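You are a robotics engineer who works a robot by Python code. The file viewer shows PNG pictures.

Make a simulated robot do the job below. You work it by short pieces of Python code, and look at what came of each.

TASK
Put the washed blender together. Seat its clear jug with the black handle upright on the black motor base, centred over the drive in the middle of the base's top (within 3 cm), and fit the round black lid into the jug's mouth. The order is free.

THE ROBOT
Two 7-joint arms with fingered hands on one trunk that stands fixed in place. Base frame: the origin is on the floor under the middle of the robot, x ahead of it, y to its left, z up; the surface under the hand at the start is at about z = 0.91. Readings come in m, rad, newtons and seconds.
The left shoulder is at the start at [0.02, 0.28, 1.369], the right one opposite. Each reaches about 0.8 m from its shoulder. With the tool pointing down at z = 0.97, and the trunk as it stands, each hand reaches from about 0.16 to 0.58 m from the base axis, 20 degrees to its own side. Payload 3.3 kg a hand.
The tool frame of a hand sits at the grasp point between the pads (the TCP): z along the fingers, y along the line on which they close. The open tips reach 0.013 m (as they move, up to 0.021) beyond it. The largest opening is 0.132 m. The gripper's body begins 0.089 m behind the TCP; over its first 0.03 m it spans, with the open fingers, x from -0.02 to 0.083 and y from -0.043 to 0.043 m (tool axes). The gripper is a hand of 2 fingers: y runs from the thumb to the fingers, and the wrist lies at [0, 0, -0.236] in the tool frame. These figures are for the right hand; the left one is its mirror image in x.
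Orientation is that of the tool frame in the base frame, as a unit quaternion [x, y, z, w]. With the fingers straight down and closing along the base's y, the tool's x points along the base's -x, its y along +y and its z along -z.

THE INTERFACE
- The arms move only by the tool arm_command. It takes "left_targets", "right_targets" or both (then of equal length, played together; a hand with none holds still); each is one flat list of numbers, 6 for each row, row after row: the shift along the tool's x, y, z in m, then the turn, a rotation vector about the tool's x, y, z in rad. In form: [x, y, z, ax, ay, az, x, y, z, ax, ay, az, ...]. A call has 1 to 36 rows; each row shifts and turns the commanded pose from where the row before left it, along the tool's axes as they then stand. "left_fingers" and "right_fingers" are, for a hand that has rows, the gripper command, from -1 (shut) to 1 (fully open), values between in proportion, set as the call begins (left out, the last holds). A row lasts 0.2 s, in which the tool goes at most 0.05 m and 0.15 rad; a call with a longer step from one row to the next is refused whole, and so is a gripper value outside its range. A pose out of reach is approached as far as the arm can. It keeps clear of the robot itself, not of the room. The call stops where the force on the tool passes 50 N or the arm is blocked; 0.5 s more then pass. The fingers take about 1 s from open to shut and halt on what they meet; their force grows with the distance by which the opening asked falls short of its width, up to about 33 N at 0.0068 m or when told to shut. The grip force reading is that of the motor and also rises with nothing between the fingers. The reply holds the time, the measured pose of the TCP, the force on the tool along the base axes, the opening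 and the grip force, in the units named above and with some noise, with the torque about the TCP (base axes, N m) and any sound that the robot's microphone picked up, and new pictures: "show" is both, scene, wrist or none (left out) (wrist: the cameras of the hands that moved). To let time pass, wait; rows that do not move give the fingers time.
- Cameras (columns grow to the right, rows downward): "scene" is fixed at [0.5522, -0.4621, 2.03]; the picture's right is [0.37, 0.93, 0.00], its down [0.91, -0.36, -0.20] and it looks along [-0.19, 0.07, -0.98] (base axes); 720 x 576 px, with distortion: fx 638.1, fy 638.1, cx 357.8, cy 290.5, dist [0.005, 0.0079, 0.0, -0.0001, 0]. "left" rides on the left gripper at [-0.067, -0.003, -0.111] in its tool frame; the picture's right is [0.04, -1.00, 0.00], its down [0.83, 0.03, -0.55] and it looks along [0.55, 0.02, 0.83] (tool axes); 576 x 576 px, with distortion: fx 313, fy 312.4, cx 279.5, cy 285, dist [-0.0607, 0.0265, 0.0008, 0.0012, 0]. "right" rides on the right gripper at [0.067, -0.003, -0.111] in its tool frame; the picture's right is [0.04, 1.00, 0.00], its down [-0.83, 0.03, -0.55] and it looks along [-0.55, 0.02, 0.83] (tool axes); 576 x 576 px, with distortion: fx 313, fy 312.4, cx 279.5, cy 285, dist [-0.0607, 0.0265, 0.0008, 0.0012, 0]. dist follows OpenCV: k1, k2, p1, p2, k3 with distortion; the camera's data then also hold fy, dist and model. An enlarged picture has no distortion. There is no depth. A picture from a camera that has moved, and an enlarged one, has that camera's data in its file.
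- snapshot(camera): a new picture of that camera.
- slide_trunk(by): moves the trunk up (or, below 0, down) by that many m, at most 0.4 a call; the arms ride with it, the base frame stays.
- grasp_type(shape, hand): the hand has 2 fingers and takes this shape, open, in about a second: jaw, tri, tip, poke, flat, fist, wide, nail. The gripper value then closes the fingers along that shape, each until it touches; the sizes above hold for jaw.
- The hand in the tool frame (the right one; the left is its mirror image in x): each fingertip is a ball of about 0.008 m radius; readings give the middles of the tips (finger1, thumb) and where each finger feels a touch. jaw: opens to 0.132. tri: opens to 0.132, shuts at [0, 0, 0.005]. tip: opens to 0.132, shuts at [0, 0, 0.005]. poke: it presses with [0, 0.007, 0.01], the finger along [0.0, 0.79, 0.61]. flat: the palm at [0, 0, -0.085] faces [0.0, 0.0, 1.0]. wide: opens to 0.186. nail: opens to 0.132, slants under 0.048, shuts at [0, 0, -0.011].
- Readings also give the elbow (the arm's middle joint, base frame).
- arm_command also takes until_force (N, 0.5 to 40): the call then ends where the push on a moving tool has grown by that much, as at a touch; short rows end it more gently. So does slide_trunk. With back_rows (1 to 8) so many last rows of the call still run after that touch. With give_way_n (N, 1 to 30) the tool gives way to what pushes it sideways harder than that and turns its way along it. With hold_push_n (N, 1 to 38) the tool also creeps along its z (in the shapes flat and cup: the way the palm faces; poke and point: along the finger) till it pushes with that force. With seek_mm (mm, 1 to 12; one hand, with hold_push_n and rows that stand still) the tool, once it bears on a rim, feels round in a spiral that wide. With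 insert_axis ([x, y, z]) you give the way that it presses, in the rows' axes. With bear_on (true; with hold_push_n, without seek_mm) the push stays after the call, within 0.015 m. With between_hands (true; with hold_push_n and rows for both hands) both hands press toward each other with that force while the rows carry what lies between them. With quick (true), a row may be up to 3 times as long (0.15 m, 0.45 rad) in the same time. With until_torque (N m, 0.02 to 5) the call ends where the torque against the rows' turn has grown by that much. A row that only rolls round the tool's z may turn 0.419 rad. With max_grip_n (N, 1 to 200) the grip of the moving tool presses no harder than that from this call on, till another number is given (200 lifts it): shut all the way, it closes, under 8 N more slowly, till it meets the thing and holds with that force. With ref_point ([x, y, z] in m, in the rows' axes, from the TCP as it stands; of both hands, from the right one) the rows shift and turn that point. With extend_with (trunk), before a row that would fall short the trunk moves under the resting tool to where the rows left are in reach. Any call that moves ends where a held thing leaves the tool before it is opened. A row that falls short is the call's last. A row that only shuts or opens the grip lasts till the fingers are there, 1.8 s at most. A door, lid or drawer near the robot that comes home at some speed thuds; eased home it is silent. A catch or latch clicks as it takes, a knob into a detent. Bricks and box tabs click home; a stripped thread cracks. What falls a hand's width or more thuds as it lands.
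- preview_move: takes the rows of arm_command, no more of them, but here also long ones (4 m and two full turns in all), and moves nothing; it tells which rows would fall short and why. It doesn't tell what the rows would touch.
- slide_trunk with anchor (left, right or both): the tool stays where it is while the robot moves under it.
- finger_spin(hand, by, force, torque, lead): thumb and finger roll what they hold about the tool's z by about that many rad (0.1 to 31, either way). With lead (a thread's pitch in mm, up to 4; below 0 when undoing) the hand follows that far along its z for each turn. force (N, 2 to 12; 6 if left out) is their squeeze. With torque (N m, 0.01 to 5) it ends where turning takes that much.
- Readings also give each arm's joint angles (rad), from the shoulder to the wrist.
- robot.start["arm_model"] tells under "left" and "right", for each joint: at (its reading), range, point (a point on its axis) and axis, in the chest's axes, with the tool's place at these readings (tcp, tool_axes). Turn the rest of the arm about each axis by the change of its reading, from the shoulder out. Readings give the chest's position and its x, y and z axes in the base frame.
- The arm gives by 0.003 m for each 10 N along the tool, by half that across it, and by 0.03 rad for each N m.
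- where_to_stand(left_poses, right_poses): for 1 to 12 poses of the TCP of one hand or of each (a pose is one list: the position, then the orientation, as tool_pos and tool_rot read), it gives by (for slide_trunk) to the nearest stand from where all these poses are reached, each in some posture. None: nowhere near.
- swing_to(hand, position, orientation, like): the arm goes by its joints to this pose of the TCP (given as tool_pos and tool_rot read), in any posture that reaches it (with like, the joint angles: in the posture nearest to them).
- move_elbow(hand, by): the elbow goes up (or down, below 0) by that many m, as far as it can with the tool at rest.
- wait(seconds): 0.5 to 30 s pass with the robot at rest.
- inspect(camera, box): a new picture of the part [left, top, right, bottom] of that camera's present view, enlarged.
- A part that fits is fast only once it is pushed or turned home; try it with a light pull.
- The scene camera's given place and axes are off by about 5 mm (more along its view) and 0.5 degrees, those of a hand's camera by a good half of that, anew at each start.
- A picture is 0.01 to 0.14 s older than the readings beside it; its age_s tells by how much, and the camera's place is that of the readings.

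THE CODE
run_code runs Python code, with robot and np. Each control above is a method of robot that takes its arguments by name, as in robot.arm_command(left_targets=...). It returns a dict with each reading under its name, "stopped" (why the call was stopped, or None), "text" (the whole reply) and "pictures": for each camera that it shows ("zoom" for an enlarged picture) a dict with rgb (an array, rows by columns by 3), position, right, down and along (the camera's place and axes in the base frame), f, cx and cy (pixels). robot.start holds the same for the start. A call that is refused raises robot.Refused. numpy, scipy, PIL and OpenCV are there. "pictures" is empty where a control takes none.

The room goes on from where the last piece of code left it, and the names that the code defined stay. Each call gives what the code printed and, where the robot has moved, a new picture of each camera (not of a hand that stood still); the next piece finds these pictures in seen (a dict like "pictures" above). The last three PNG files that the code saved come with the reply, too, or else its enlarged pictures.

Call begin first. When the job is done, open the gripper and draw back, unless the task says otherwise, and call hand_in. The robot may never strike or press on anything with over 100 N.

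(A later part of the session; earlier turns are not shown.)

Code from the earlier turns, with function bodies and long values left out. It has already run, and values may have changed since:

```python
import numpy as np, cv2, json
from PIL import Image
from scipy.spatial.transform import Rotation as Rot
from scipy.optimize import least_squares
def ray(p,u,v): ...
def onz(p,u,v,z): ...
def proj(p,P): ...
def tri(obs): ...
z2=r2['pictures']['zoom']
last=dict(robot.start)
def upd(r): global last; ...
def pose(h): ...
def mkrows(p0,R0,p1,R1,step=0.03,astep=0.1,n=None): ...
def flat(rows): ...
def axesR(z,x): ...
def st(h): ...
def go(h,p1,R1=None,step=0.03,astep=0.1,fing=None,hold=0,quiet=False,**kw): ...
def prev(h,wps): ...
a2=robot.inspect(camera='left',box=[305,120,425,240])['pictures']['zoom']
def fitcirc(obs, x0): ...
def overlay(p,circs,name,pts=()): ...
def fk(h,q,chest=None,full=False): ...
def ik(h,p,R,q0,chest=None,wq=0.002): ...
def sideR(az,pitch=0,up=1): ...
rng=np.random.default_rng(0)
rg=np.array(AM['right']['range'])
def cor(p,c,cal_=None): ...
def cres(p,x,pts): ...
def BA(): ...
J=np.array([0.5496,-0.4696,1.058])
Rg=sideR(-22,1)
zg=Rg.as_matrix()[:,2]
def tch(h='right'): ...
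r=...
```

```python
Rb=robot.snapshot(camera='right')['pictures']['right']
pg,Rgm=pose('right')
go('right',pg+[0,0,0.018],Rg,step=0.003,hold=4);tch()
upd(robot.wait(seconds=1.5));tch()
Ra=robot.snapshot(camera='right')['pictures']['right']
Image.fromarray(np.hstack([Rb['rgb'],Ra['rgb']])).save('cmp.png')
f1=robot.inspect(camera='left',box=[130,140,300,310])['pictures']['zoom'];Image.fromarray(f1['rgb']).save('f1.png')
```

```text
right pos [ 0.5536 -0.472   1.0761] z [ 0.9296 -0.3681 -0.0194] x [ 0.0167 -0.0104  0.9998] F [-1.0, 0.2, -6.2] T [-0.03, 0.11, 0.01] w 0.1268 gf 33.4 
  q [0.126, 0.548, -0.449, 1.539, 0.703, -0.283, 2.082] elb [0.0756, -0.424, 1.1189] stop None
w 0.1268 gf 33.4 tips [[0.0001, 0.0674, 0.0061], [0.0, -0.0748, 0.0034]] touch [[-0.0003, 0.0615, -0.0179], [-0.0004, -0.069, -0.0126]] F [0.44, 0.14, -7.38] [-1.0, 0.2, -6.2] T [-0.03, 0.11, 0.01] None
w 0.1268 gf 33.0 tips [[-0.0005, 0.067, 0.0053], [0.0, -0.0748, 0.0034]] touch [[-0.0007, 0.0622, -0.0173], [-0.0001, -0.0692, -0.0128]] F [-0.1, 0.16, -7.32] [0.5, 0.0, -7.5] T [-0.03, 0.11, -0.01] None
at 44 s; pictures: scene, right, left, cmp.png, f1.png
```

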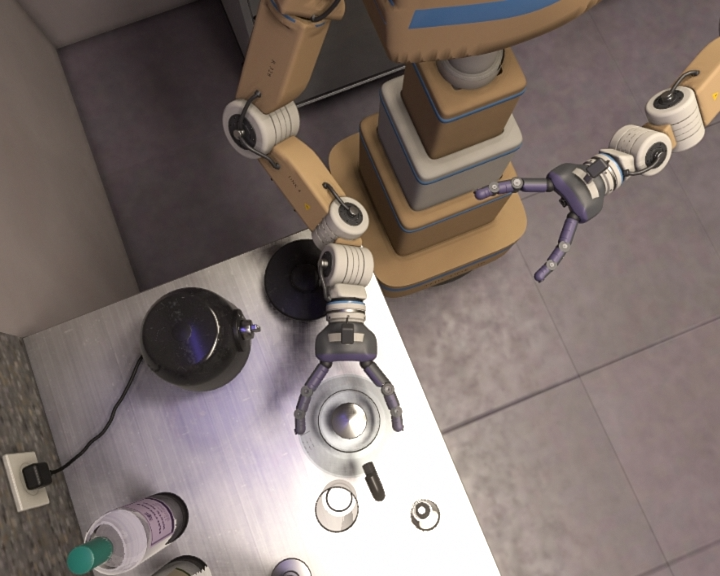

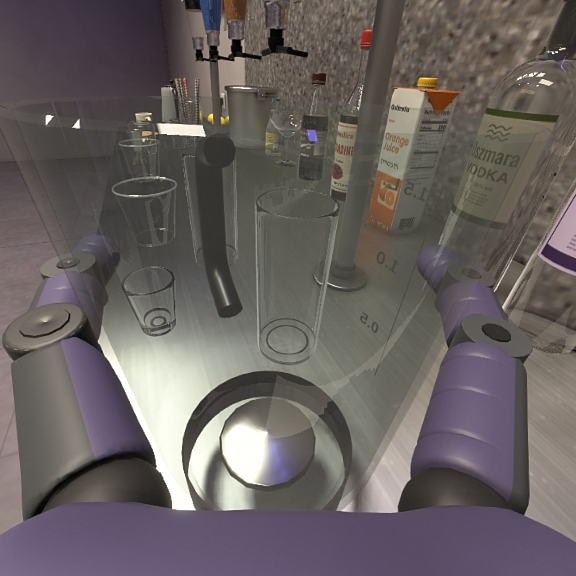

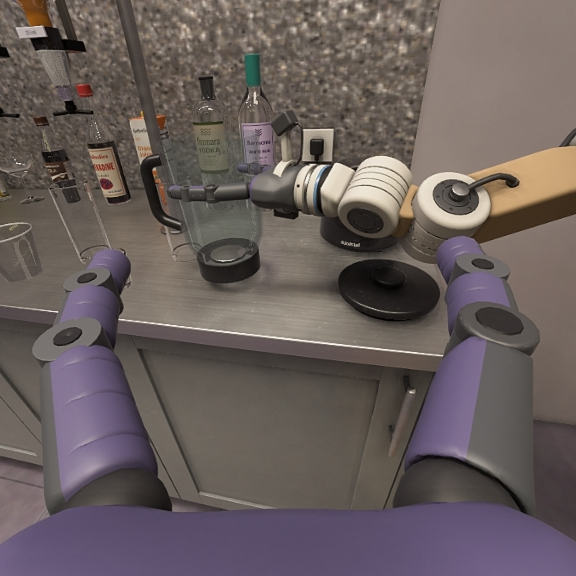

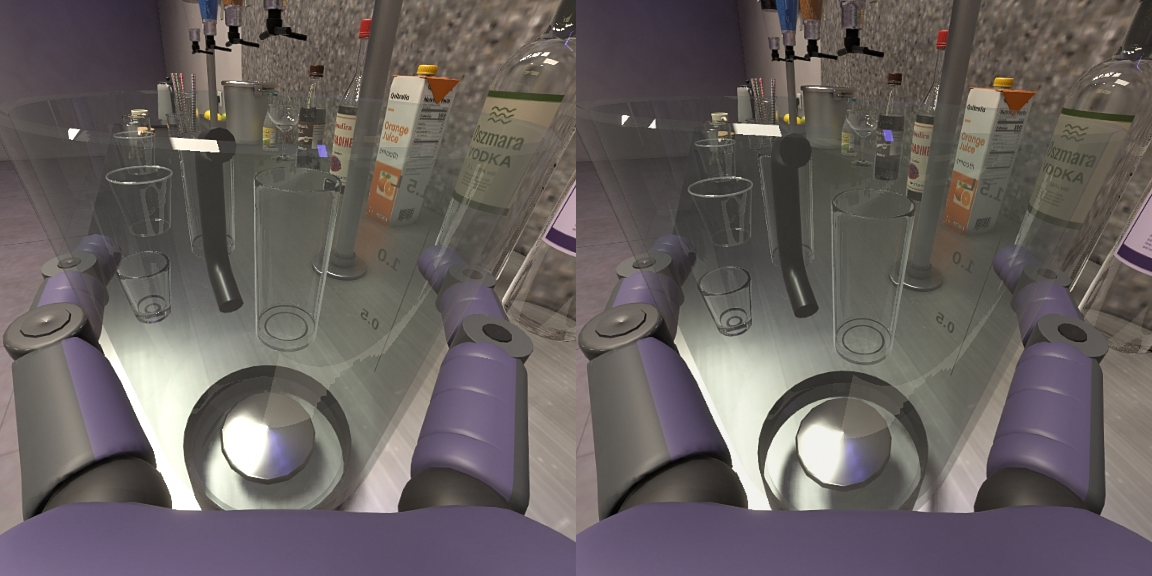

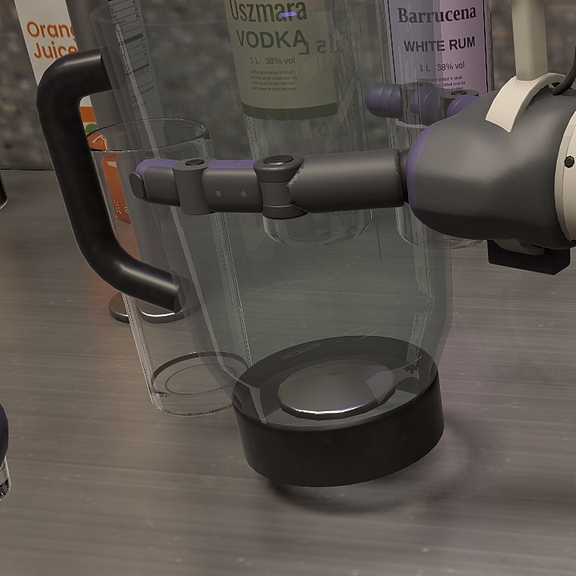

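```python
go('right',[0.548,-0.469,1.16],Rg,step=0.012);tch()
def downR(az,lean=0,flip=1):
    # tool pointing down, leaning outward by 'lean' toward azimuth az; flip=1: camera on the robot's side
    a=np.radians(az);t=np.radians(lean);u=np.array([np.cos(a),np.sin(a),0])
    return axesR(u*np.sin(t)+[0,0,-np.cos(t)],-u*flip)
for lean in(0,15,30):
  for flip in (1,-1):
    Rl=downR(-50,lean,flip)
    print(lean,flip,robot.where_to_stand(right_poses=[[0.331,-0.654,z]+Rl.as_quat().tolist() for z in(1.29,1.34)])['text'])
```

```text
right pos [ 0.547  -0.4692  1.1604] z [ 0.9269 -0.3748 -0.0172] x [ 0.0161 -0.006   0.9999] F [0.2, -0.8, -7.1] T [-0.01, 0.09, -0.01] w 0.1268 gf 32.7 
  q [0.127, 0.621, -0.374, 1.847, 0.7, -0.548, 1.943] elb [0.0778, -0.441, 1.1287] stop None
w 0.1268 gf 32.7 tips [[0.0, 0.0675, 0.0078], [-0.0004, -0.0766, 0.0035]] touch [[0.0003, 0.0606, -0.0183], [-0.0008, -0.0693, -0.0139]] F [-0.1, 0.16, -7.32] [0.2, -0.8, -7.1] T [-0.01, 0.09, -0.01] None
0 1 by: 0.1
0 -1 by: 0.1
15 1 by: 0.1
15 -1 by: 0.1
30 1 by: 0.0
30 -1 by: 0.0
at 46 s; pictures: scene, right
```

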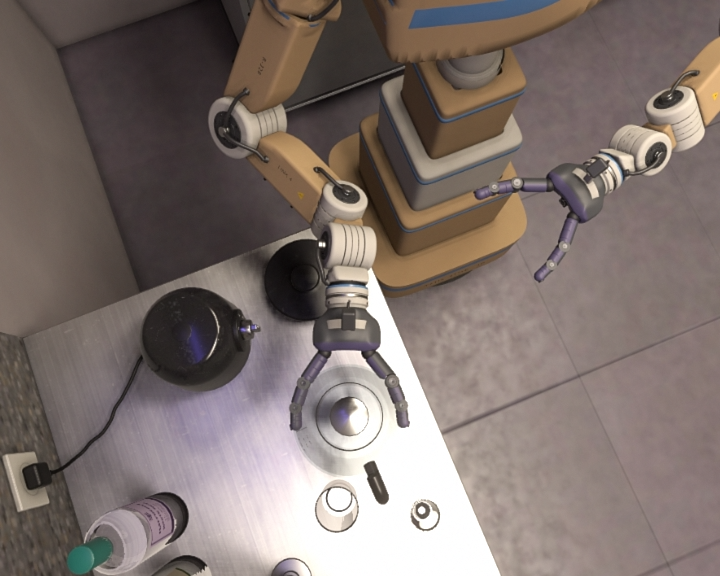

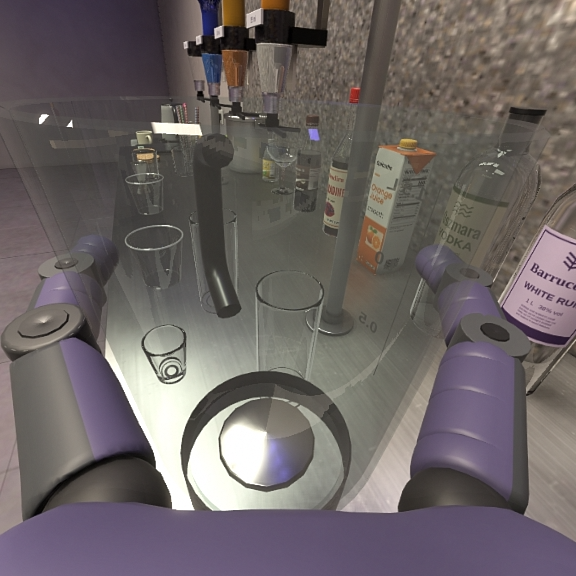

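```python
Rp=sideR(-52,-1)
D=np.array([0.3307,-0.6537,1.062])
W=[([0.548,-0.469,1.25],Rg),([0.45,-0.58,1.25],sideR(-38,0)),([D[0],D[1],1.25],Rp)]
r=prev('right',W)
if 'fall short' not in r['text']:
    for p,R in W:
        r=go('right',p,R,step=0.014,astep=0.04);tch()
        if r['stopped']:break
    upd(robot.wait(seconds=1))
    g1=robot.inspect(camera='scene',box=[90,240,290,440])['pictures']['zoom']
    g2=robot.inspect(camera='left',box=[270,20,470,220])['pictures']['zoom']
```

```text
8 every row is in reach
right fingertips at the last pose, as now bent (base frame): [[0.283, -0.699, 1.252], [0.393, -0.607, 1.251]]
right pos [ 0.5498 -0.4669  1.2518] z [ 0.9264 -0.3761 -0.0175] x [ 0.0158 -0.0074  0.9998] F [-0.5, -0.6, -7.8] T [-0.04, 0.1, 0.01] w 0.1264 gf 32.9 
  q [0.248, 0.681, -0.309, 2.04, 0.654, -0.836, 1.862] elb [0.1023, -0.457, 1.151] stop None
w 0.1264 gf 32.9 tips [[0.0007, 0.0655, 0.0066], [0.0003, -0.0766, 0.0015]] touch [[-0.0006, 0.06, -0.0168], [-0.0003, -0.0697, -0.0135]] F [-0.1, 0.16, -7.32] [-0.5, -0.6, -7.8] T [-0.04, 0.1, 0.01] None
right pos [ 0.4489 -0.58    1.2503] z [ 0.7858 -0.6184  0.0001] x [0.0027 0.0035 1.    ] F [-0.9, -1.2, -7.2] T [-0.01, 0.08, -0.02] w 0.1264 gf 33.1 
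  q [-0.063, 0.796, -0.096, 2.173, 0.962, -0.845, 1.735] elb [0.0328, -0.4859, 1.1646] stop None
w 0.1264 gf 33.1 tips [[0.0007, 0.0655, 0.0066], [0.0003, -0.0766, 0.0015]] touch [[-0.0012, 0.06, -0.0161], [-0.0003, -0.0695, -0.0133]] F [-0.1, 0.16, -7.32] [-0.9, -1.2, -7.2] T [-0.01, 0.08, -0.02] None
right pos [ 0.3314 -0.6547  1.2494] z [ 0.6229 -0.7821  0.019 ] x [-0.0116  0.015   0.9998] F [-0.3, 0.2, -8.0] T [0.03, 0.1, -0.02] w 0.1264 gf 33.0 
  q [-0.449, 0.794, 0.182, 2.314, 1.192, -0.803, 1.649] elb [-0.0419, -0.4915, 1.1764] stop None
w 0.1264 gf 33.0 tips [[0.0007, 0.0655, 0.0066], [0.0003, -0.0766, 0.0015]] touch [[0.0002, 0.0606, -0.0163], [-0.0003, -0.0699, -0.0136]] F [-0.1, 0.16, -7.32] [-0.3, 0.2, -8.0] T [0.03, 0.1, -0.02] None
at 54 s; pictures: scene, right, left, 077_zoom.png, 078_zoom.png
```

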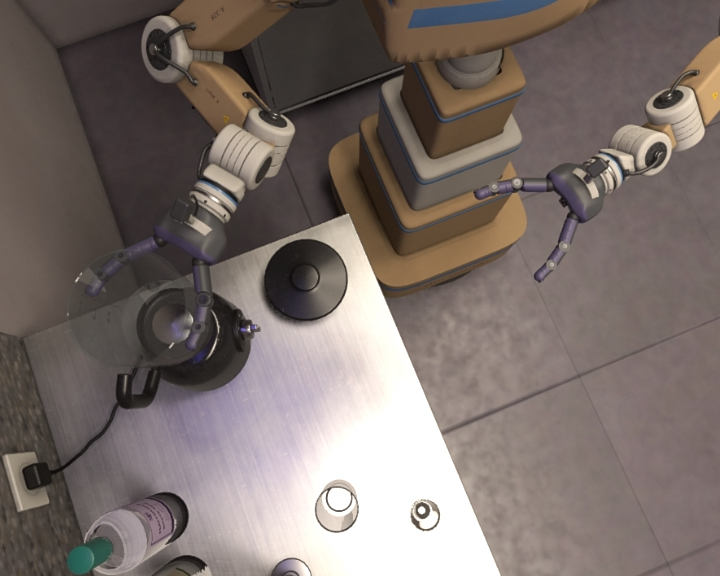

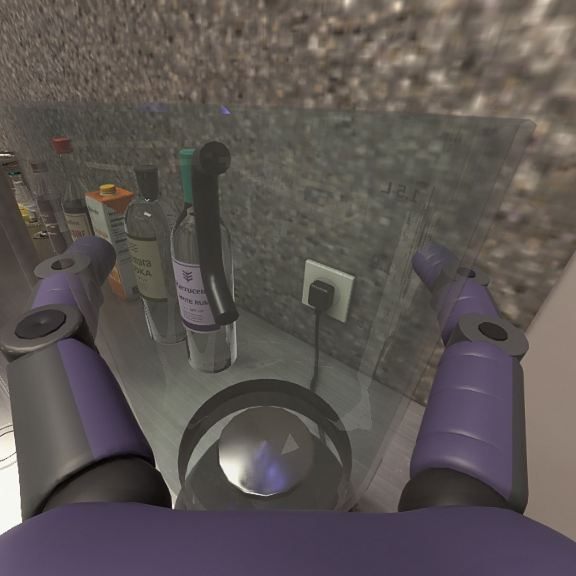

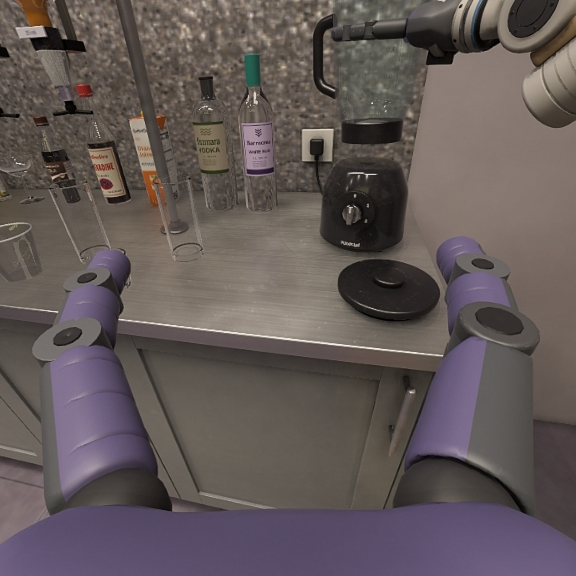

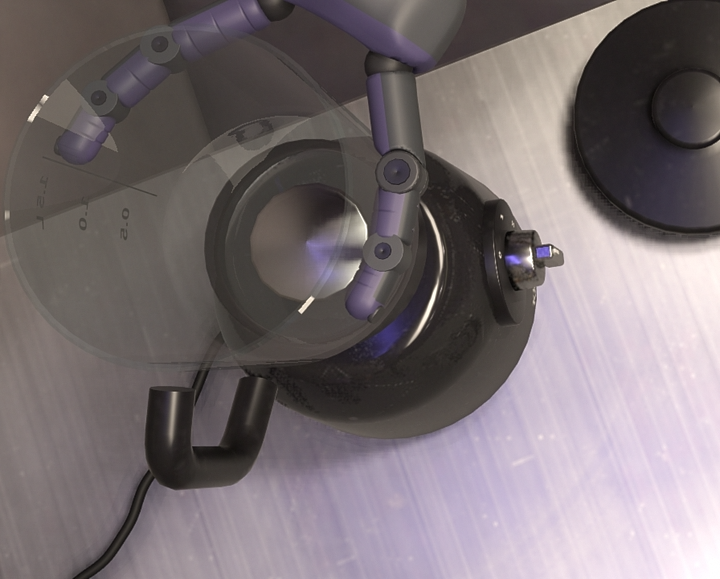

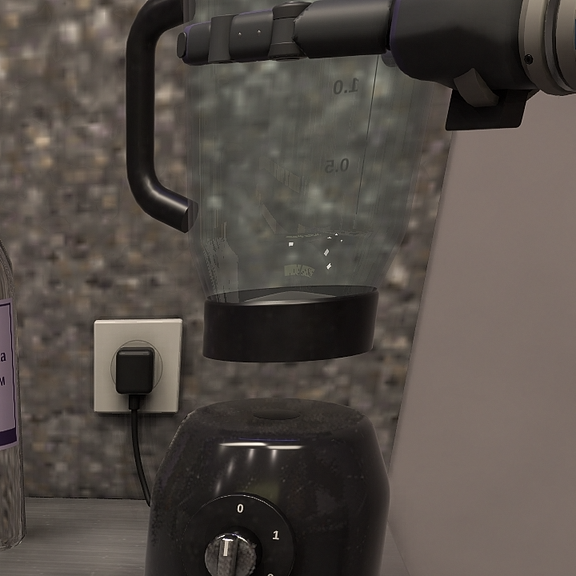

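```python
R5p=seen['right'];S5=seen['scene']
g3=robot.inspect(camera='scene',box=[55,235,235,415])['pictures']['zoom']
g4=robot.inspect(camera='right',box=[160,350,370,560])['pictures']['zoom']
def enh(p,name,g=2.2,o=20,s=1):
    im=np.clip((p['rgb'].astype(float)-o)*g,0,255).astype(np.uint8)
    if s!=1: im=cv2.resize(im,None,fx=s,fy=s,interpolation=cv2.INTER_CUBIC)
    Image.fromarray(im).save(name)
enh(g3,'g3.png');enh(g4,'g4.png',1.6);enh(g2,'g2.png')
```

```text
at 54 s; pictures: g3.png, g4.png, g2.png
```

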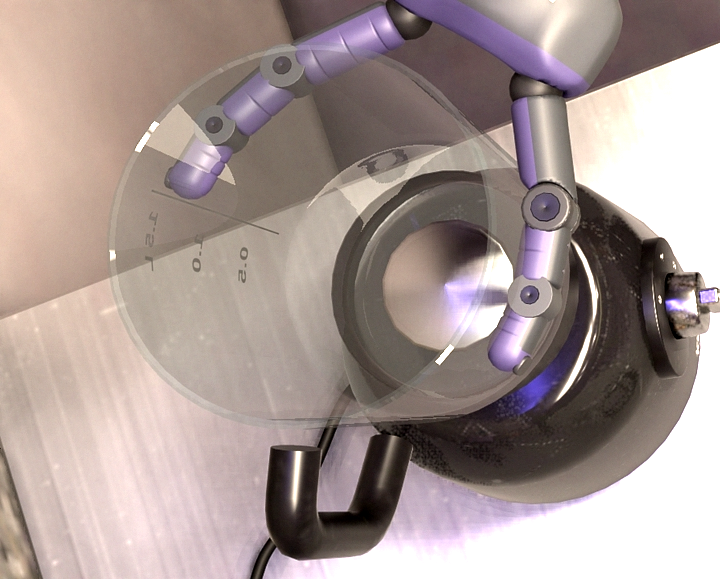

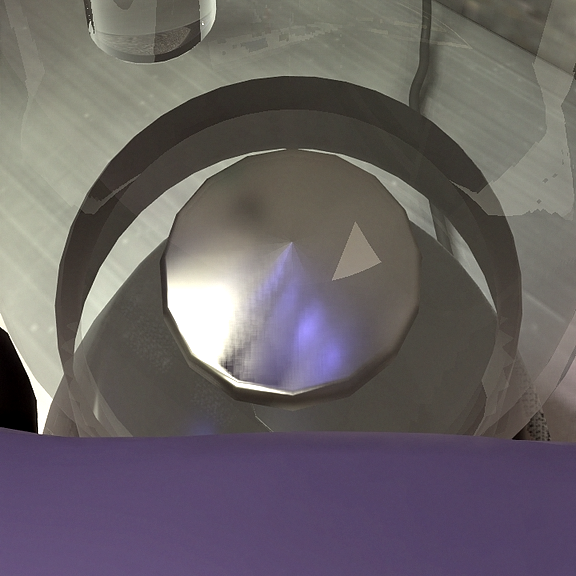

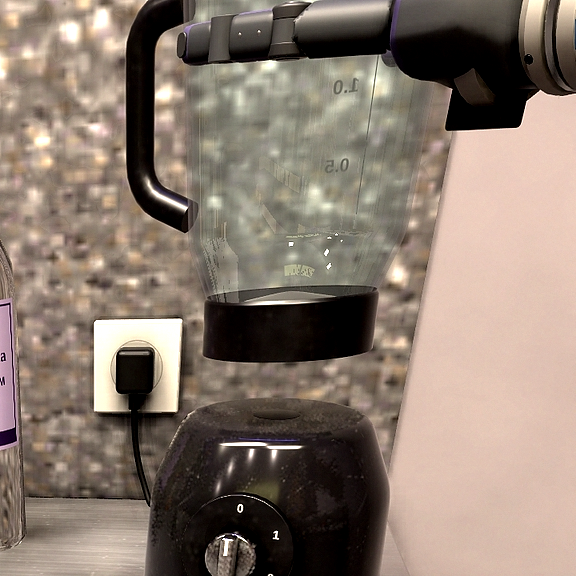

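```python
def circ3(c,n,r,N=721):
    n=n/np.linalg.norm(n);a=np.cross([0,1,0],n);a/=np.linalg.norm(a);b=np.cross(n,a)
    t=np.linspace(0,2*np.pi,N)[:,None];return c+r*(np.cos(t)*a+np.sin(t)*b)
def cres3(p,c,n,r,pts):
    uv=proj(p,circ3(c,n,r));o=[];d=np.linalg.norm(p['position']-c)
    for q in pts:
        i=np.argmin(np.linalg.norm(uv[:-1]-q,axis=1));tn=uv[i+1]-uv[i];nn=np.array([-tn[1],tn[0]])/np.linalg.norm(tn)
        o.append((np.array(q)-uv[i])@nn*d/p['f'])
    return o
def fitaxis(pts,circs,x0):
    def res(x):
        b=x[:3];n=np.array([x[3],x[4],1.]);n/=np.linalg.norm(n);o=[]
        for p,cn,h,u,v in pts:
            X=b+h*n;o+=list((proj(cor(p,cn),X)[0]-[u,v])*np.linalg.norm(X-p['position'])/p['f'])
        for p,cn,h,r_,q in circs:o+=cres3(cor(p,cn),b+h*n,n,r_,q)
        return np.array(o)*1000
    s=least_squares(res,np.array(x0,float),x_scale=.01);print(s.fun.round(1));return s.x
x=fitaxis([(g3,'s',.0324,444,285),(g4,'r',.0324,291,242),(g2,'l',.0324,293,288)],
 [(g3,'s',.2068,.0698,[(109,255),(494,235),(310,43),(290,427),(143,135),(448,358)]),(g3,'s',.0323,.051,[(332,285),(450,170)]),
  (g4,'r',.0323,.051,[(56,310),(522,310),(288,76)]),(g2,'l',.0323,.051,[(205,299),(378,290),(290,304)]),(g2,'l',0,.051,[(203,353),(290,361),(374,347)])],[.33,-.65,1.1,0,0])
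print(x,np.degrees(x[3:]))
print('drive now',tri([(cor(z2,'s'),176,321),(cor(g2,'l'),277,414),(cor(a2,'l'),294,72)]))
st('right')
```

```text
[ 0.8 -1.   0.  -0.3 -1.3  3.  -0.9 -1.6 -0.9 -1.  -0.8  0.2 -0.9 -0.7
 -0.6  0.2 -1.7  0.9  0.3  2.5  1.4 -1.2  0.6]
[ 0.3295 -0.6474  1.1008  0.0391 -0.0264] [ 2.2406 -1.5106]
drive now (array([ 0.3303, -0.6538,  1.0617]), [array([0.1, 0.1]), array([ 0.8, -0.7]), array([-1.2,  1.3])])
right pos [ 0.3312 -0.6549  1.249 ] z [ 0.6204 -0.784   0.0202] x [-0.0129  0.0156  0.9998] F [0.2, 0.3, -8.0] T [0.02, 0.12, -0.03] w 0.1264 gf 33.2 
  q [-0.447, 0.792, 0.18, 2.314, 1.192, -0.803, 1.649] elb [-0.0419, -0.4915, 1.1764] stop None
at 54 s; pictures: none, as the robot has not moved
```

```python
n=np.array([x[3],x[4],1.]);n/=np.linalg.norm(n)
ax=np.cross(n,[0,0,1]);dR=Rot.from_rotvec(ax/np.linalg.norm(ax)*np.arcsin(np.linalg.norm(ax)))
p0,Rr0=pose('right');off=dR.apply(p0-x[:3]);Rpl=dR*Rr0
D=np.array([0.3305,-0.6538,1.062])
tgt=D+off;print(tgt)
go('right',tgt+[0,0,0.012],Rpl,step=0.006,astep=0.015,hold=2);tch()
h1=robot.inspect(camera='left',box=[310,90,430,210])['pictures']['zoom'];enh(h1,'h1.png')
r=go('right',tgt+[0,0,-0.008],Rpl,step=0.002,until_force=6);tch()
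upd(robot.wait(seconds=0.7));tch()
h2=robot.inspect(camera='left',box=[310,90,430,210])['pictures']['zoom'];enh(h2,'h2.png')
```

```text
[ 0.3264 -0.6574  1.2103]
right pos [ 0.3279 -0.6569  1.2222] z [ 0.6169 -0.7846  0.0616] x [-0.0529  0.0367  0.9979] F [0.3, -0.1, -6.9] T [0.01, 0.12, -0.02] w 0.1269 gf 33.5 
  q [-0.499, 0.752, 0.133, 2.225, 1.164, -0.635, 1.782] elb [-0.0558, -0.4813, 1.1708] stop None
w 0.1269 gf 33.5 tips [[0.0007, 0.0655, 0.0066], [0.0003, -0.0766, 0.0015]] touch [[-0.0002, 0.0603, -0.0162], [0.0006, -0.07, -0.0142]] F [-0.03, -0.12, -7.31] [0.3, -0.1, -6.9] T [0.01, 0.12, -0.02] None
right pos [ 0.3258 -0.6585  1.2102] z [ 0.6211 -0.7812  0.0633] x [-0.0462  0.0442  0.998 ] F [-0.1, -1.1, -4.1] T [-0.02, 0.12, 0.05] w 0.1269 gf 33.5 
  q [-0.513, 0.74, 0.12, 2.192, 1.152, -0.599, 1.813] elb [-0.0607, -0.4781, 1.1682] stop stopped in row 10 (right hand): the force on the tool changed by as much as was asked; the commanded pose now lies on the row's line, as far along as the tool got
w 0.1269 gf 33.5 tips [[0.0007, 0.0655, 0.0066], [0.0003, -0.0766, 0.0015]] touch [[-0.0001, 0.0599, -0.016], [-0.0004, -0.0699, -0.0137]] F [-0.03, -0.12, -7.31] [-0.1, -1.1, -4.1] T [-0.02, 0.12, 0.05] stopped in row 10 (right hand): the force on the tool changed by as much as was asked; the commanded pose now lies on the row's line, as far along as the tool got
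w 0.1269 gf 32.7 tips [[0.0007, 0.0655, 0.0066], [0.0003, -0.0766, 0.0015]] touch [[0.0005, 0.0604, -0.0161], [0.0004, -0.07, -0.0139]] F [0.3, -0.63, -4.46] [0.0, -1.3, -4.0] T [0.0, 0.12, -0.02] None
at 59 s; pictures: scene, right, h1.png, h2.png
```

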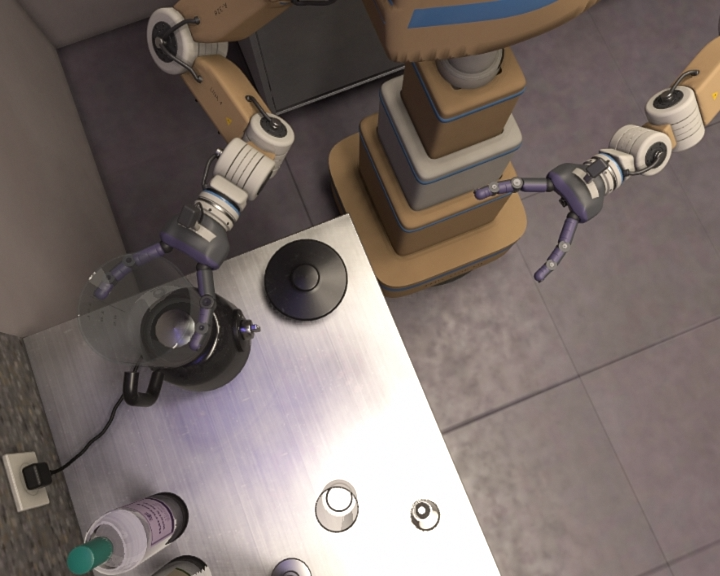

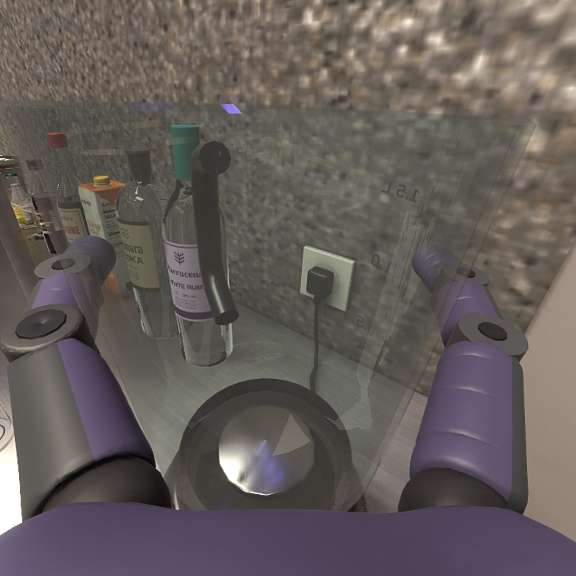

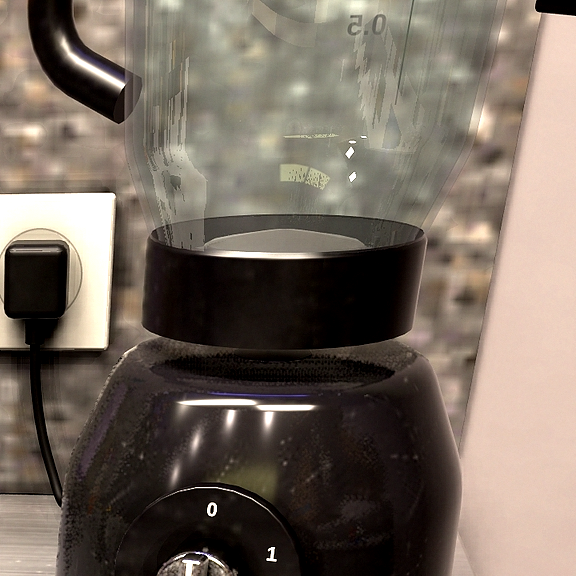

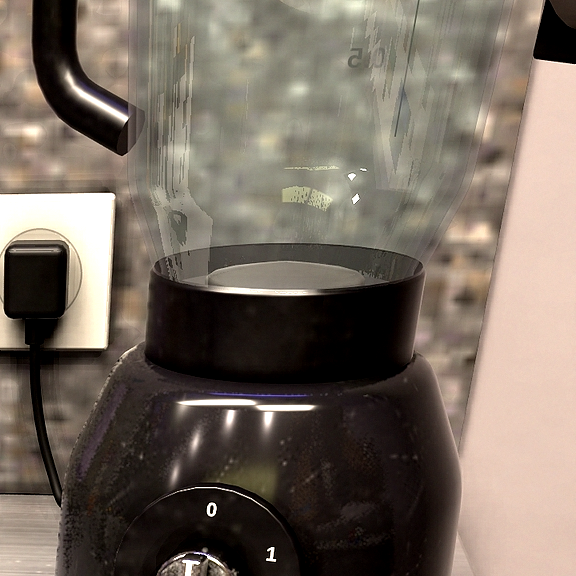

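```python
def nudge(h,dw,n=1,hold=3,**kw):
    p,R=pose(h);rows=[list(R.inv().apply(np.array(dw)/n))+[0,0,0]]*n+[[0]*6]*hold
    r=upd(robot.arm_command(**{h+'_targets':flat(rows)},**kw));return r
nudge('right',[0,0,-0.001]);tch();st('right')
i1=robot.inspect(camera='scene',box=[70,240,250,420])['pictures']['zoom']
overlay(cor(i1,'s'),[[D[0],D[1],1.062+.0323,.051],[D[0],D[1],1.062+.2068,.0698]],'i1.png',[D+[0,0,.0324]])
i2=robot.inspect(camera='left',box=[310,90,430,210])['pictures']['zoom']
overlay(cor(i2,'l'),[[D[0],D[1],1.062+.0323,.051],[D[0],D[1],1.062,.051]],'i2.png',[D+[0,0,.0324]])
```

```text
w 0.1269 gf 33.0 tips [[0.0007, 0.0655, 0.0066], [0.0003, -0.0766, 0.0015]] touch [[0.0001, 0.0599, -0.016], [0.0011, -0.07, -0.0139]] F [0.45, -1.11, -2.2] [1.9, -0.7, -1.5] T [0.02, 0.16, 0.0] None
right pos [ 0.3257 -0.6583  1.2102] z [ 0.6187 -0.7832  0.0621] x [-0.0448  0.0437  0.998 ] F [1.9, -0.7, -1.5] T [0.02, 0.16, 0.0] w 0.1269 gf 33.0 
  q [-0.513, 0.74, 0.12, 2.19, 1.152, -0.595, 1.813] elb [-0.062, -0.4782, 1.1709] stop None
at 60 s; pictures: scene, i1.png, i2.png
```

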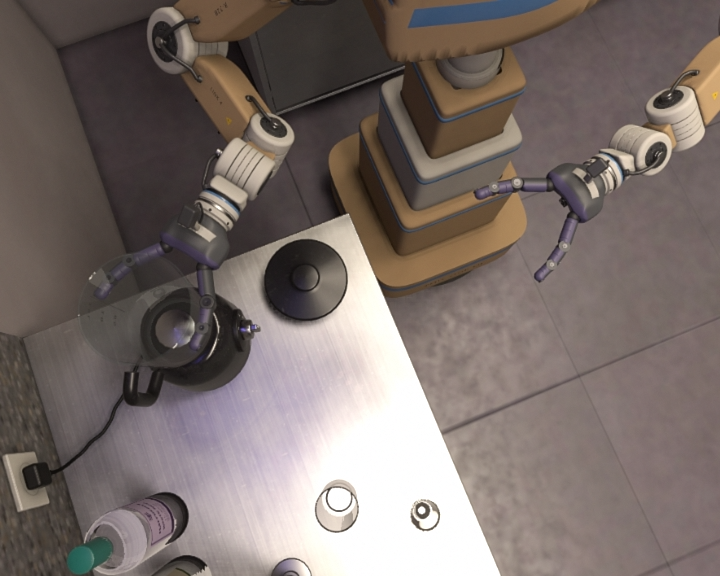

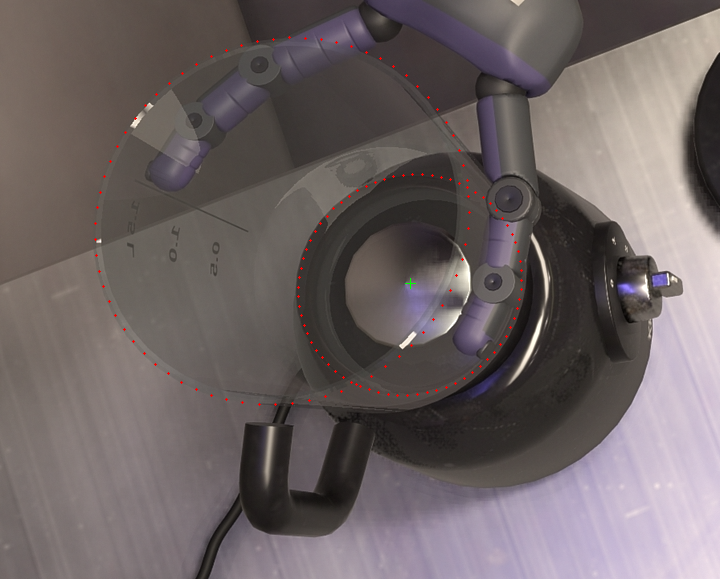

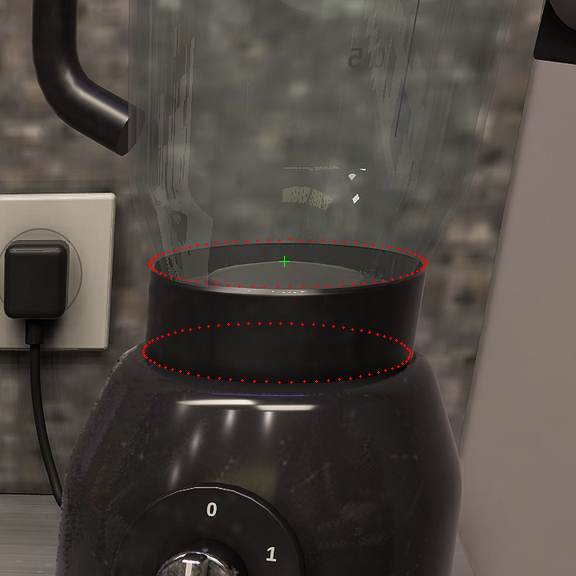

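```python
nudge('right',[0,0,-0.0005]);tch()
upd(robot.arm_command(right_targets=[0]*6*4,right_fingers=-1,max_grip_n=8));tch()
upd(robot.arm_command(right_targets=[0]*6*4,right_fingers=0.55));tch()
last.pop('right_touch',None)
upd(robot.arm_command(right_targets=[0]*6*4,right_fingers=1));tch()
p0,Rr0=pose('right');zt=Rr0.as_matrix()[:,2]
W=[(p0-zt*0.06,Rr0),(p0-zt*0.10+[0,0,0.0],Rr0)]
r=prev('right',W)
if last['right_gripper_width']>0.18:
    go('right',W[0][0],step=0.012);tch()
```

```text
w 0.1269 gf 32.9 tips [[0.0007, 0.0655, 0.0066], [0.0003, -0.0766, 0.0015]] touch [[-0.0001, 0.0608, -0.016], [0.0001, -0.0692, -0.014]] F [0.43, -1.42, 2.07] [0.5, -0.7, 3.3] T [0.04, 0.19, 0.02] None
w 0.1302 gf 8.6 tips [[0.0008, 0.0695, 0.0071], [0.0001, -0.0788, 0.0013]] touch [[-0.0007, 0.0602, -0.0172], [-0.0001, -0.0596, -0.0346]] F [0.16, -1.09, 2.78] [-0.5, 0.0, 3.4] T [0.01, 0.14, 0.12] None
w 0.1442 gf 0.1 tips [[0.0, 0.0803, 0.002], [0.0006, -0.0799, 0.0021]] touch [None, [0.0, -0.0561, -0.0394]] F [0.38, 0.61, -1.0] [0.5, 1.6, -0.3] T [0.0, -0.01, 0.03] None
w 0.1858 gf 0.1 tips [[0.0, 0.1022, -0.0118], [0.0006, -0.1019, -0.0152]] touch None F [0.16, 0.1, 0.04] [-0.9, -0.1, -0.4] T [0.01, -0.05, 0.01] None
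2 every row is in reach
right fingertips at the last pose, as now bent (base frame): [[0.176, -0.633, 1.199], [0.334, -0.504, 1.201]]
right pos [ 0.2877 -0.6096  1.2032] z [ 0.6171 -0.7844  0.0627] x [-0.0467  0.0431  0.998 ] F [0.7, 0.0, 0.2] T [-0.02, -0.01, 0.0] w 0.1858 gf 0.1 
  q [-0.567, 0.527, 0.075, 2.393, 1.192, -0.457, 1.578] elb [-0.0891, -0.4283, 1.142] stop None
w 0.1858 gf 0.1 tips [[0.0, 0.1022, -0.0118], [0.0006, -0.1019, -0.0152]] touch None F [0.16, 0.1, 0.04] [0.7, 0.0, 0.2] T [-0.02, -0.01, 0.0] None
at 68 s; pictures: scene, right
```

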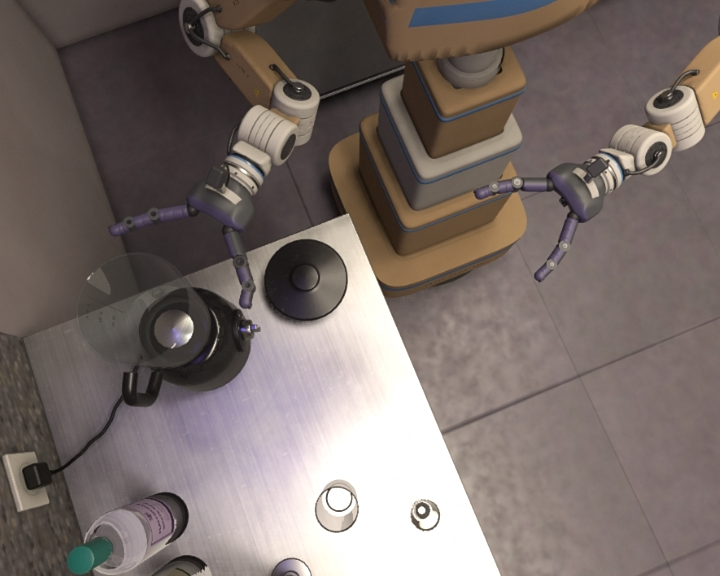

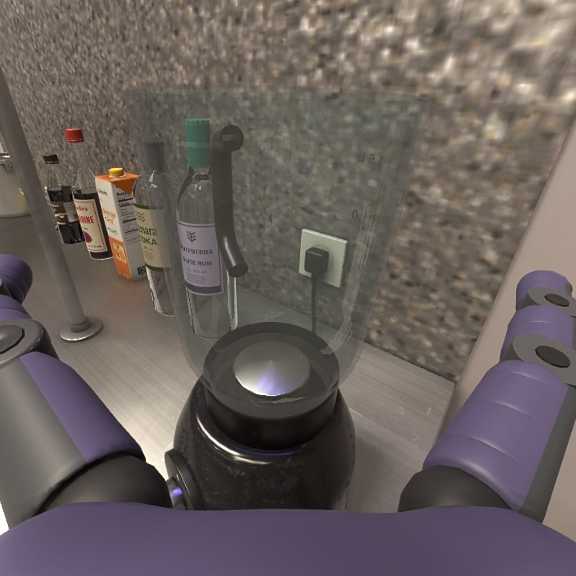

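```python
R6p=seen['right'];S6=seen['scene']
j1=robot.inspect(camera='scene',box=[65,235,245,415])['pictures']['zoom'];enh(j1,'j1.png')
ch=np.array(last['chest position']);print(ch,last['trunk travel left (down, up)'])
chU=ch+[0,0,0.10]
for lean in(0,15):
  for flip in(-1,1):
    for nm,p,az,c in[('pick',[0.2947,-0.448,0.947],-40,ch),('place',[0.33,-0.654,1.32],-50,chU)]:
        sols=[]
        for k in range(7):
            q,e,m=ik('right',np.array(p),downR(az,lean,flip),rng.uniform(rg[:,0],rg[:,1]),chest=c)
            if e<0.002 and not any(np.abs(q-s).max()<0.5 for s in sols):
                sols.append(q);print(lean,flip,nm,q.round(2),round(m,2),fk('right',q,c,full=True)[2][3])
```

```text
[ 0.003  -0.002   1.3692] [-0.65, 0.111]
0 -1 pick [ 1.62 -0.06  2.18  1.84  0.97 -0.1  -1.03] 0.34 [ 0.3116 -0.2856  1.3686]
0 -1 pick [-1.14  2.25  0.23  1.88 -0.55  0.   -1.65] 0.01 [ 0.2016 -0.5021  1.4229]
0 -1 place [-0.6   2.43 -0.34  1.1  -0.74  1.08 -2.09] 0.13 [ 0.1624 -0.476   1.633 ]
0 -1 place [-0.74  2.57 -0.99  1.07  0.81  1.07 -1.  ] 0.0 [ 0.1874 -0.4579  1.6299]
0 -1 place [ 2.37  0.58  2.11  1.03  0.94  1.06 -0.91] 0.45 [ 0.1901 -0.4603  1.6242]
0 1 pick [-1.15  2.24  0.24  1.88 -0.56  0.    1.49] 0.0 [ 0.2007 -0.503   1.422 ]
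0 1 pick [ 1.36  1.22 -1.81  1.81 -1.15 -0.17  1.26] 0.31 [ 0.1409 -0.5435  1.337 ]
0 1 place [2.4  0.57 2.16 1.08 0.81 1.07 2.13] 0.41 [ 0.1873 -0.4575  1.6304]
0 1 place [-0.62  2.41 -0.27  1.05 -0.87  1.07  0.95] 0.15 [ 0.1642 -0.4793  1.6272]
15 -1 pick [ 1.2   1.26 -1.71  2.06 -1.13 -0.59 -1.72] 0.34 [ 0.1246 -0.5486  1.3246]
15 -1 pick [-0.05 -0.02  0.55  2.1  -0.15 -1.79  1.86] 0.22 [ 0.0274 -0.2873  1.078 ]
15 -1 place [-0.23  2.27 -0.19  1.49 -0.98  0.5  -2.08] 0.29 [ 0.0878 -0.5049  1.6438]
15 1 pick [ 1.62 -0.17  2.28  2.08  0.78 -0.51  2.09] 0.23 [ 0.3104 -0.2525  1.3668]
15 1 pick [ 1.19  1.26 -1.7   2.06 -1.13 -0.59  1.42] 0.33 [ 0.1242 -0.5487  1.324 ]
15 1 place [-0.23  2.25 -0.16  1.48 -1.02  0.48  1.04] 0.31 [ 0.0869 -0.508   1.64  ]
at 68 s; pictures: j1.png
```

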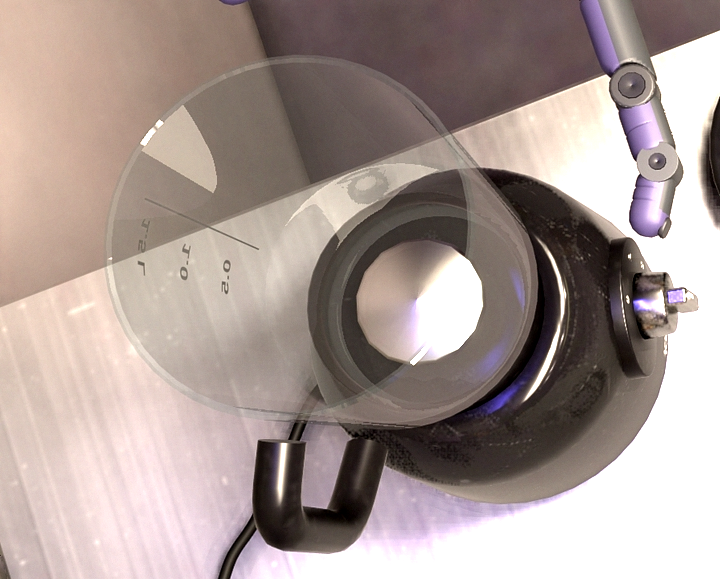

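```python
p0,Rr0=pose('right');zt=Rr0.as_matrix()[:,2]
go('right',p0-zt*0.03,step=0.012)
upd(robot.slide_trunk(by=0.105));st('right');st('left');print(last['chest position'])
W=[([0.33,-0.53,1.32],sideR(-42,0)),([0.49,-0.39,1.33],sideR(-15,5))]
r=prev('right',W)
```

```text
right pos [ 0.2702 -0.586   1.2026] z [ 0.6184 -0.783   0.0671] x [-0.0499  0.0461  0.9977] F [-0.1, 0.8, 0.0] T [0.01, 0.01, 0.01] w 0.1858 gf 0.1 
  q [-0.606, 0.435, 0.019, 2.485, 1.211, -0.368, 1.478] elb [-0.107, -0.4027, 1.1371] stop None
right pos [ 0.2698 -0.5861  1.3072] z [ 0.617  -0.7843  0.0653] x [-0.0492  0.0443  0.9978] F [0.0, 0.1, -0.6] T [0.03, -0.01, -0.02] w 0.1858 gf 0.1 
  q [-0.572, 0.171, 0.251, 2.471, 0.843, -0.384, 1.504] elb [-0.1133, -0.337, 1.2182] stop None
left pos [ 0.3896 -0.1434  1.2352] z [ 0.1951 -0.9808 -0.002 ] x [-0.0002  0.002  -1.    ] F [-0.5, -0.1, 0.1] T [0.0, 0.01, 0.02] w 0.1319 gf 0.1 
  q [0.506, 0.12, -0.815, 1.497, -0.586, 0.084, 2.047] elb [0.1785, 0.2939, 1.2269] stop None
[0.003, -0.0016, 1.4735]
6 right hand would fall short: row 2, 3, 4, 5, 6 (row 2: the arm would meet the robot's body; short by 0.04 m and 0.087 rad; another posture of the arm reaches the last pose; with extend_with the robot looks for a place from which the rows are in reach)
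right fingertips at the last pose, as now bent (base frame): [[0.452, -0.486, 1.331], [0.501, -0.288, 1.331]]
at 71 s; pictures: scene, right, left
```

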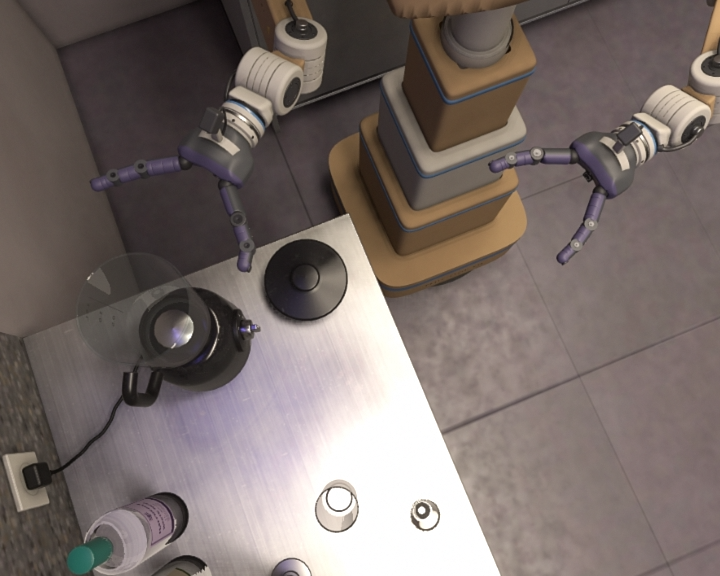

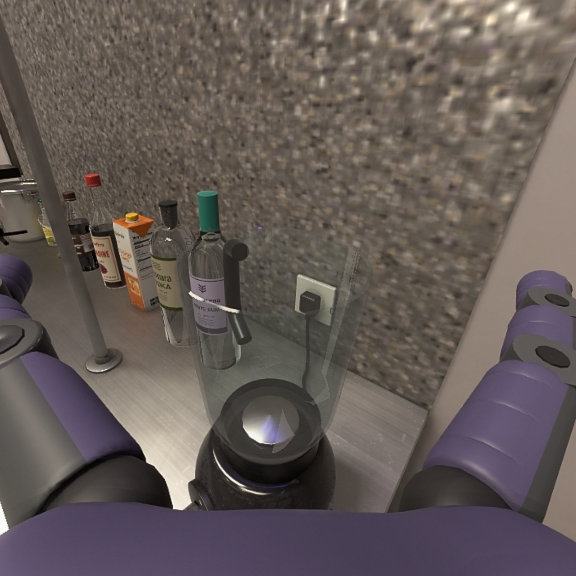

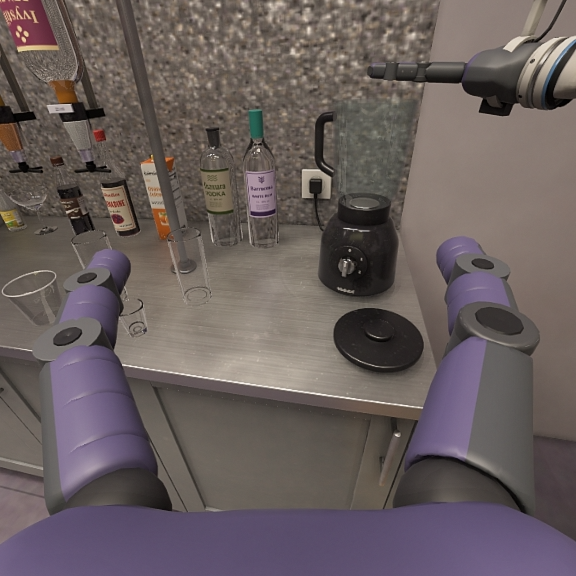

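```python
L4=seen['left'];R7p=seen['right']
W=[([0.29,-0.60,1.345],sideR(-50,0)),([0.42,-0.56,1.35],sideR(-35,0)),([0.56,-0.43,1.35],sideR(-15,5))]
r=prev('right',W)
if 'fall short' not in r['text']:
    for p,R in W:
        r=go('right',p,R,step=0.025,astep=0.08)
        if r['stopped']:break
    upd(robot.grasp_type(shape='jaw',hand='right'))
```

```text
8 right hand would fall short: row 1 (row 1: joint 4 at its end (1 is at the shoulder); short by 0.023 m and 0.035 rad; another posture of the arm reaches the last pose; with extend_with the robot looks for a place from which the rows are in reach)
right fingertips at the last pose, as now bent (base frame): [[0.522, -0.525, 1.351], [0.571, -0.327, 1.351]]
at 71 s; pictures: scene
```

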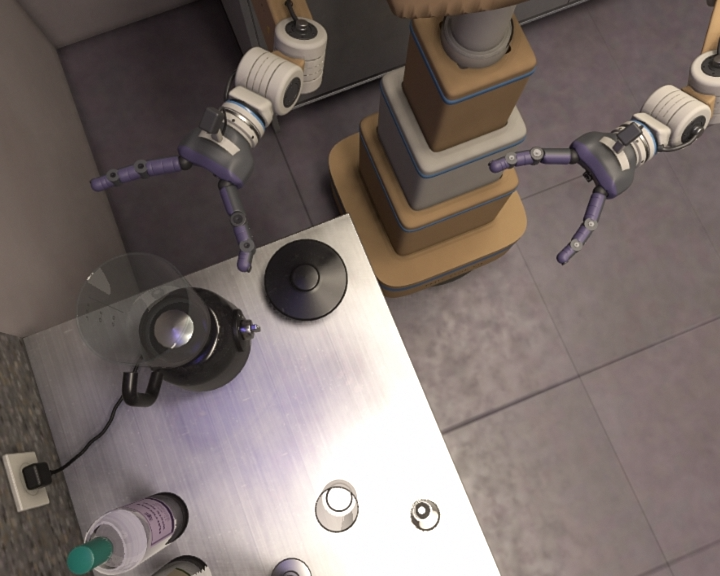

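```python
W=[([0.32,-0.605,1.32],sideR(-48,0)),([0.43,-0.57,1.335],sideR(-35,0)),([0.56,-0.43,1.35],sideR(-15,5))]
r=prev('right',W)
if 'fall short' not in r['text']:
    for p,R in W:
        r=go('right',p,R,step=0.025,astep=0.08)
        if r['stopped']:break
    upd(robot.grasp_type(shape='jaw',hand='right'))
    qc=np.array(last['right_joint angles'])
    for p,az in[([0.40,-0.36,1.25],0),([0.36,-0.36,1.3],0)]:
        q,e,m=ik('right',np.array(p),downR(az,0,1),np.array(robot.start['right_joint angles']))
        print(q,e,m)
        for s in np.linspace(0,1,9):
            P,A,pts=fk('right',qc+(q-qc)*s,full=True)
            print(round(s,2),P,A[:,2],'elb',pts[3],'wr',pts[5])
```

```text
7 every row is in reach
right fingertips at the last pose, as now bent (base frame): [[0.522, -0.525, 1.351], [0.571, -0.327, 1.351]]
right pos [ 0.3205 -0.6036  1.3174] z [ 0.6694 -0.7429  0.0006] x [0.0006 0.0013 1.    ] F [0.6, 0.3, 0.9] T [0.0, 0.04, -0.01] w 0.1858 gf 0.1 
  q [-0.422, 0.328, 0.304, 2.405, 0.791, -0.634, 1.543] elb [-0.0657, -0.3828, 1.2145] stop None
right pos [ 0.4287 -0.5704  1.3371] z [ 0.8202 -0.5721 -0.0013] x [ 0.0013 -0.0004  1.    ] F [-0.2, -0.3, 0.3] T [0.02, 0.04, 0.02] w 0.1858 gf 0.2 
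  q [-0.206, 0.518, 0.211, 2.239, 0.565, -0.735, 1.766] elb [-0.0047, -0.4316, 1.225] stop None
right pos [ 0.5612 -0.4303  1.3496] z [ 0.963  -0.256  -0.0839] x [ 0.0814 -0.0206  0.9965] F [-0.7, -0.1, 0.0] T [0.0, 0.01, -0.01] w 0.1858 gf 0.0 
  q [0.234, 0.515, -0.084, 2.059, 0.237, -0.88, 1.927] elb [0.1066, -0.4206, 1.2328] stop None
[-0.8271  2.4979  0.6451  1.7442 -1.0576  0.4944  0.9558] 3.7300272263929974e-05 0.06775491189545413
0.0 [ 0.5579 -0.4288  1.3537] [ 0.9634 -0.2562 -0.0796] elb [ 0.1072 -0.4211  1.2317] wr [ 0.3301 -0.3683  1.3725]
0.12 [ 0.5462 -0.4763  1.3532] [ 0.9738 -0.2239 -0.041 ] elb [ 0.0702 -0.481   1.2665] wr [ 0.3159 -0.4235  1.3629]
0.25 [ 0.5368 -0.4978  1.3529] [ 0.9898 -0.1198 -0.0774] elb [ 0.0441 -0.5278  1.3198] wr [ 0.3028 -0.4696  1.3713]
0.38 [ 0.5283 -0.4992  1.3463] [ 0.9792  0.0093 -0.203 ] elb [ 0.0344 -0.5583  1.3852] wr [ 0.2969 -0.5015  1.3944]
0.5 [ 0.517  -0.4867  1.3318] [ 0.9095  0.1195 -0.3982] elb [ 0.0436 -0.5706  1.4546] wr [ 0.3021 -0.515   1.426 ]
0.62 [ 0.4998 -0.4649  1.3115] [ 0.7636  0.1799 -0.6202] elb [ 0.071  -0.5639  1.5195] wr [ 0.3193 -0.5074  1.4582]
0.75 [ 0.4748 -0.4362  1.2891] [ 0.5459  0.1766 -0.819 ] elb [ 0.1131 -0.5386  1.5722] wr [ 0.3459 -0.4779  1.4827]
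0.88 [ 0.4417 -0.4012  1.2678] [ 0.2801  0.112  -0.9534] elb [ 0.1637 -0.4966  1.607 ] wr [ 0.3755 -0.4276  1.4933]
1.0 [ 0.4  -0.36  1.25] [ 0.0001  0.0001 -1.    ] elb [ 0.215  -0.4405  1.6209] wr [ 0.4    -0.36    1.4864]
[-0.5984  2.4536  0.6065  1.9197 -1.1109  0.5754  1.0105] 2.8346479092340353e-05 0.11205853423236567
0.0 [ 0.5579 -0.4288  1.3537] [ 0.9634 -0.2562 -0.0796] elb [ 0.1072 -0.4211  1.2317] wr [ 0.3301 -0.3683  1.3725]
0.12 [ 0.5486 -0.4635  1.3737] [ 0.9809 -0.1949  0.0029] elb [ 0.0762 -0.4798  1.2668] wr [ 0.3167 -0.4176  1.3731]
0.25 [ 0.5406 -0.4697  1.3866] [ 0.9985 -0.0545 -0.0059] elb [ 0.053  -0.5259  1.3184] wr [ 0.3046 -0.4569  1.388 ]
0.38 [ 0.5308 -0.4572  1.3852] [ 0.9865  0.109  -0.1227] elb [ 0.0415 -0.5567  1.3817] wr [ 0.2976 -0.483   1.4143]
0.5 [ 0.5143 -0.4361  1.37  ] [ 0.9139  0.2405 -0.3271] elb [ 0.0444 -0.5702  1.4504] wr [ 0.2983 -0.493   1.4474]
0.62 [ 0.4879 -0.4143  1.3466] [ 0.7643  0.3007 -0.5705] elb [ 0.0617 -0.5656  1.5179] wr [ 0.3073 -0.4854  1.4815]
0.75 [ 0.4515 -0.3951  1.3231] [ 0.5431  0.2733 -0.794 ] elb [ 0.0916 -0.5432  1.5777] wr [ 0.3232 -0.4597  1.5109]
0.88 [ 0.4077 -0.3781  1.3065] [ 0.2759  0.165  -0.9469] elb [ 0.1302 -0.5045  1.6244] wr [ 0.3425 -0.417   1.5304]
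1.0 [ 0.36 -0.36  1.3 ] [ 0.0001  0.0001 -1.    ] elb [ 0.1724 -0.4518  1.6541] wr [ 0.3601 -0.36    1.5364]
at 77 s; pictures: scene, right, left
```

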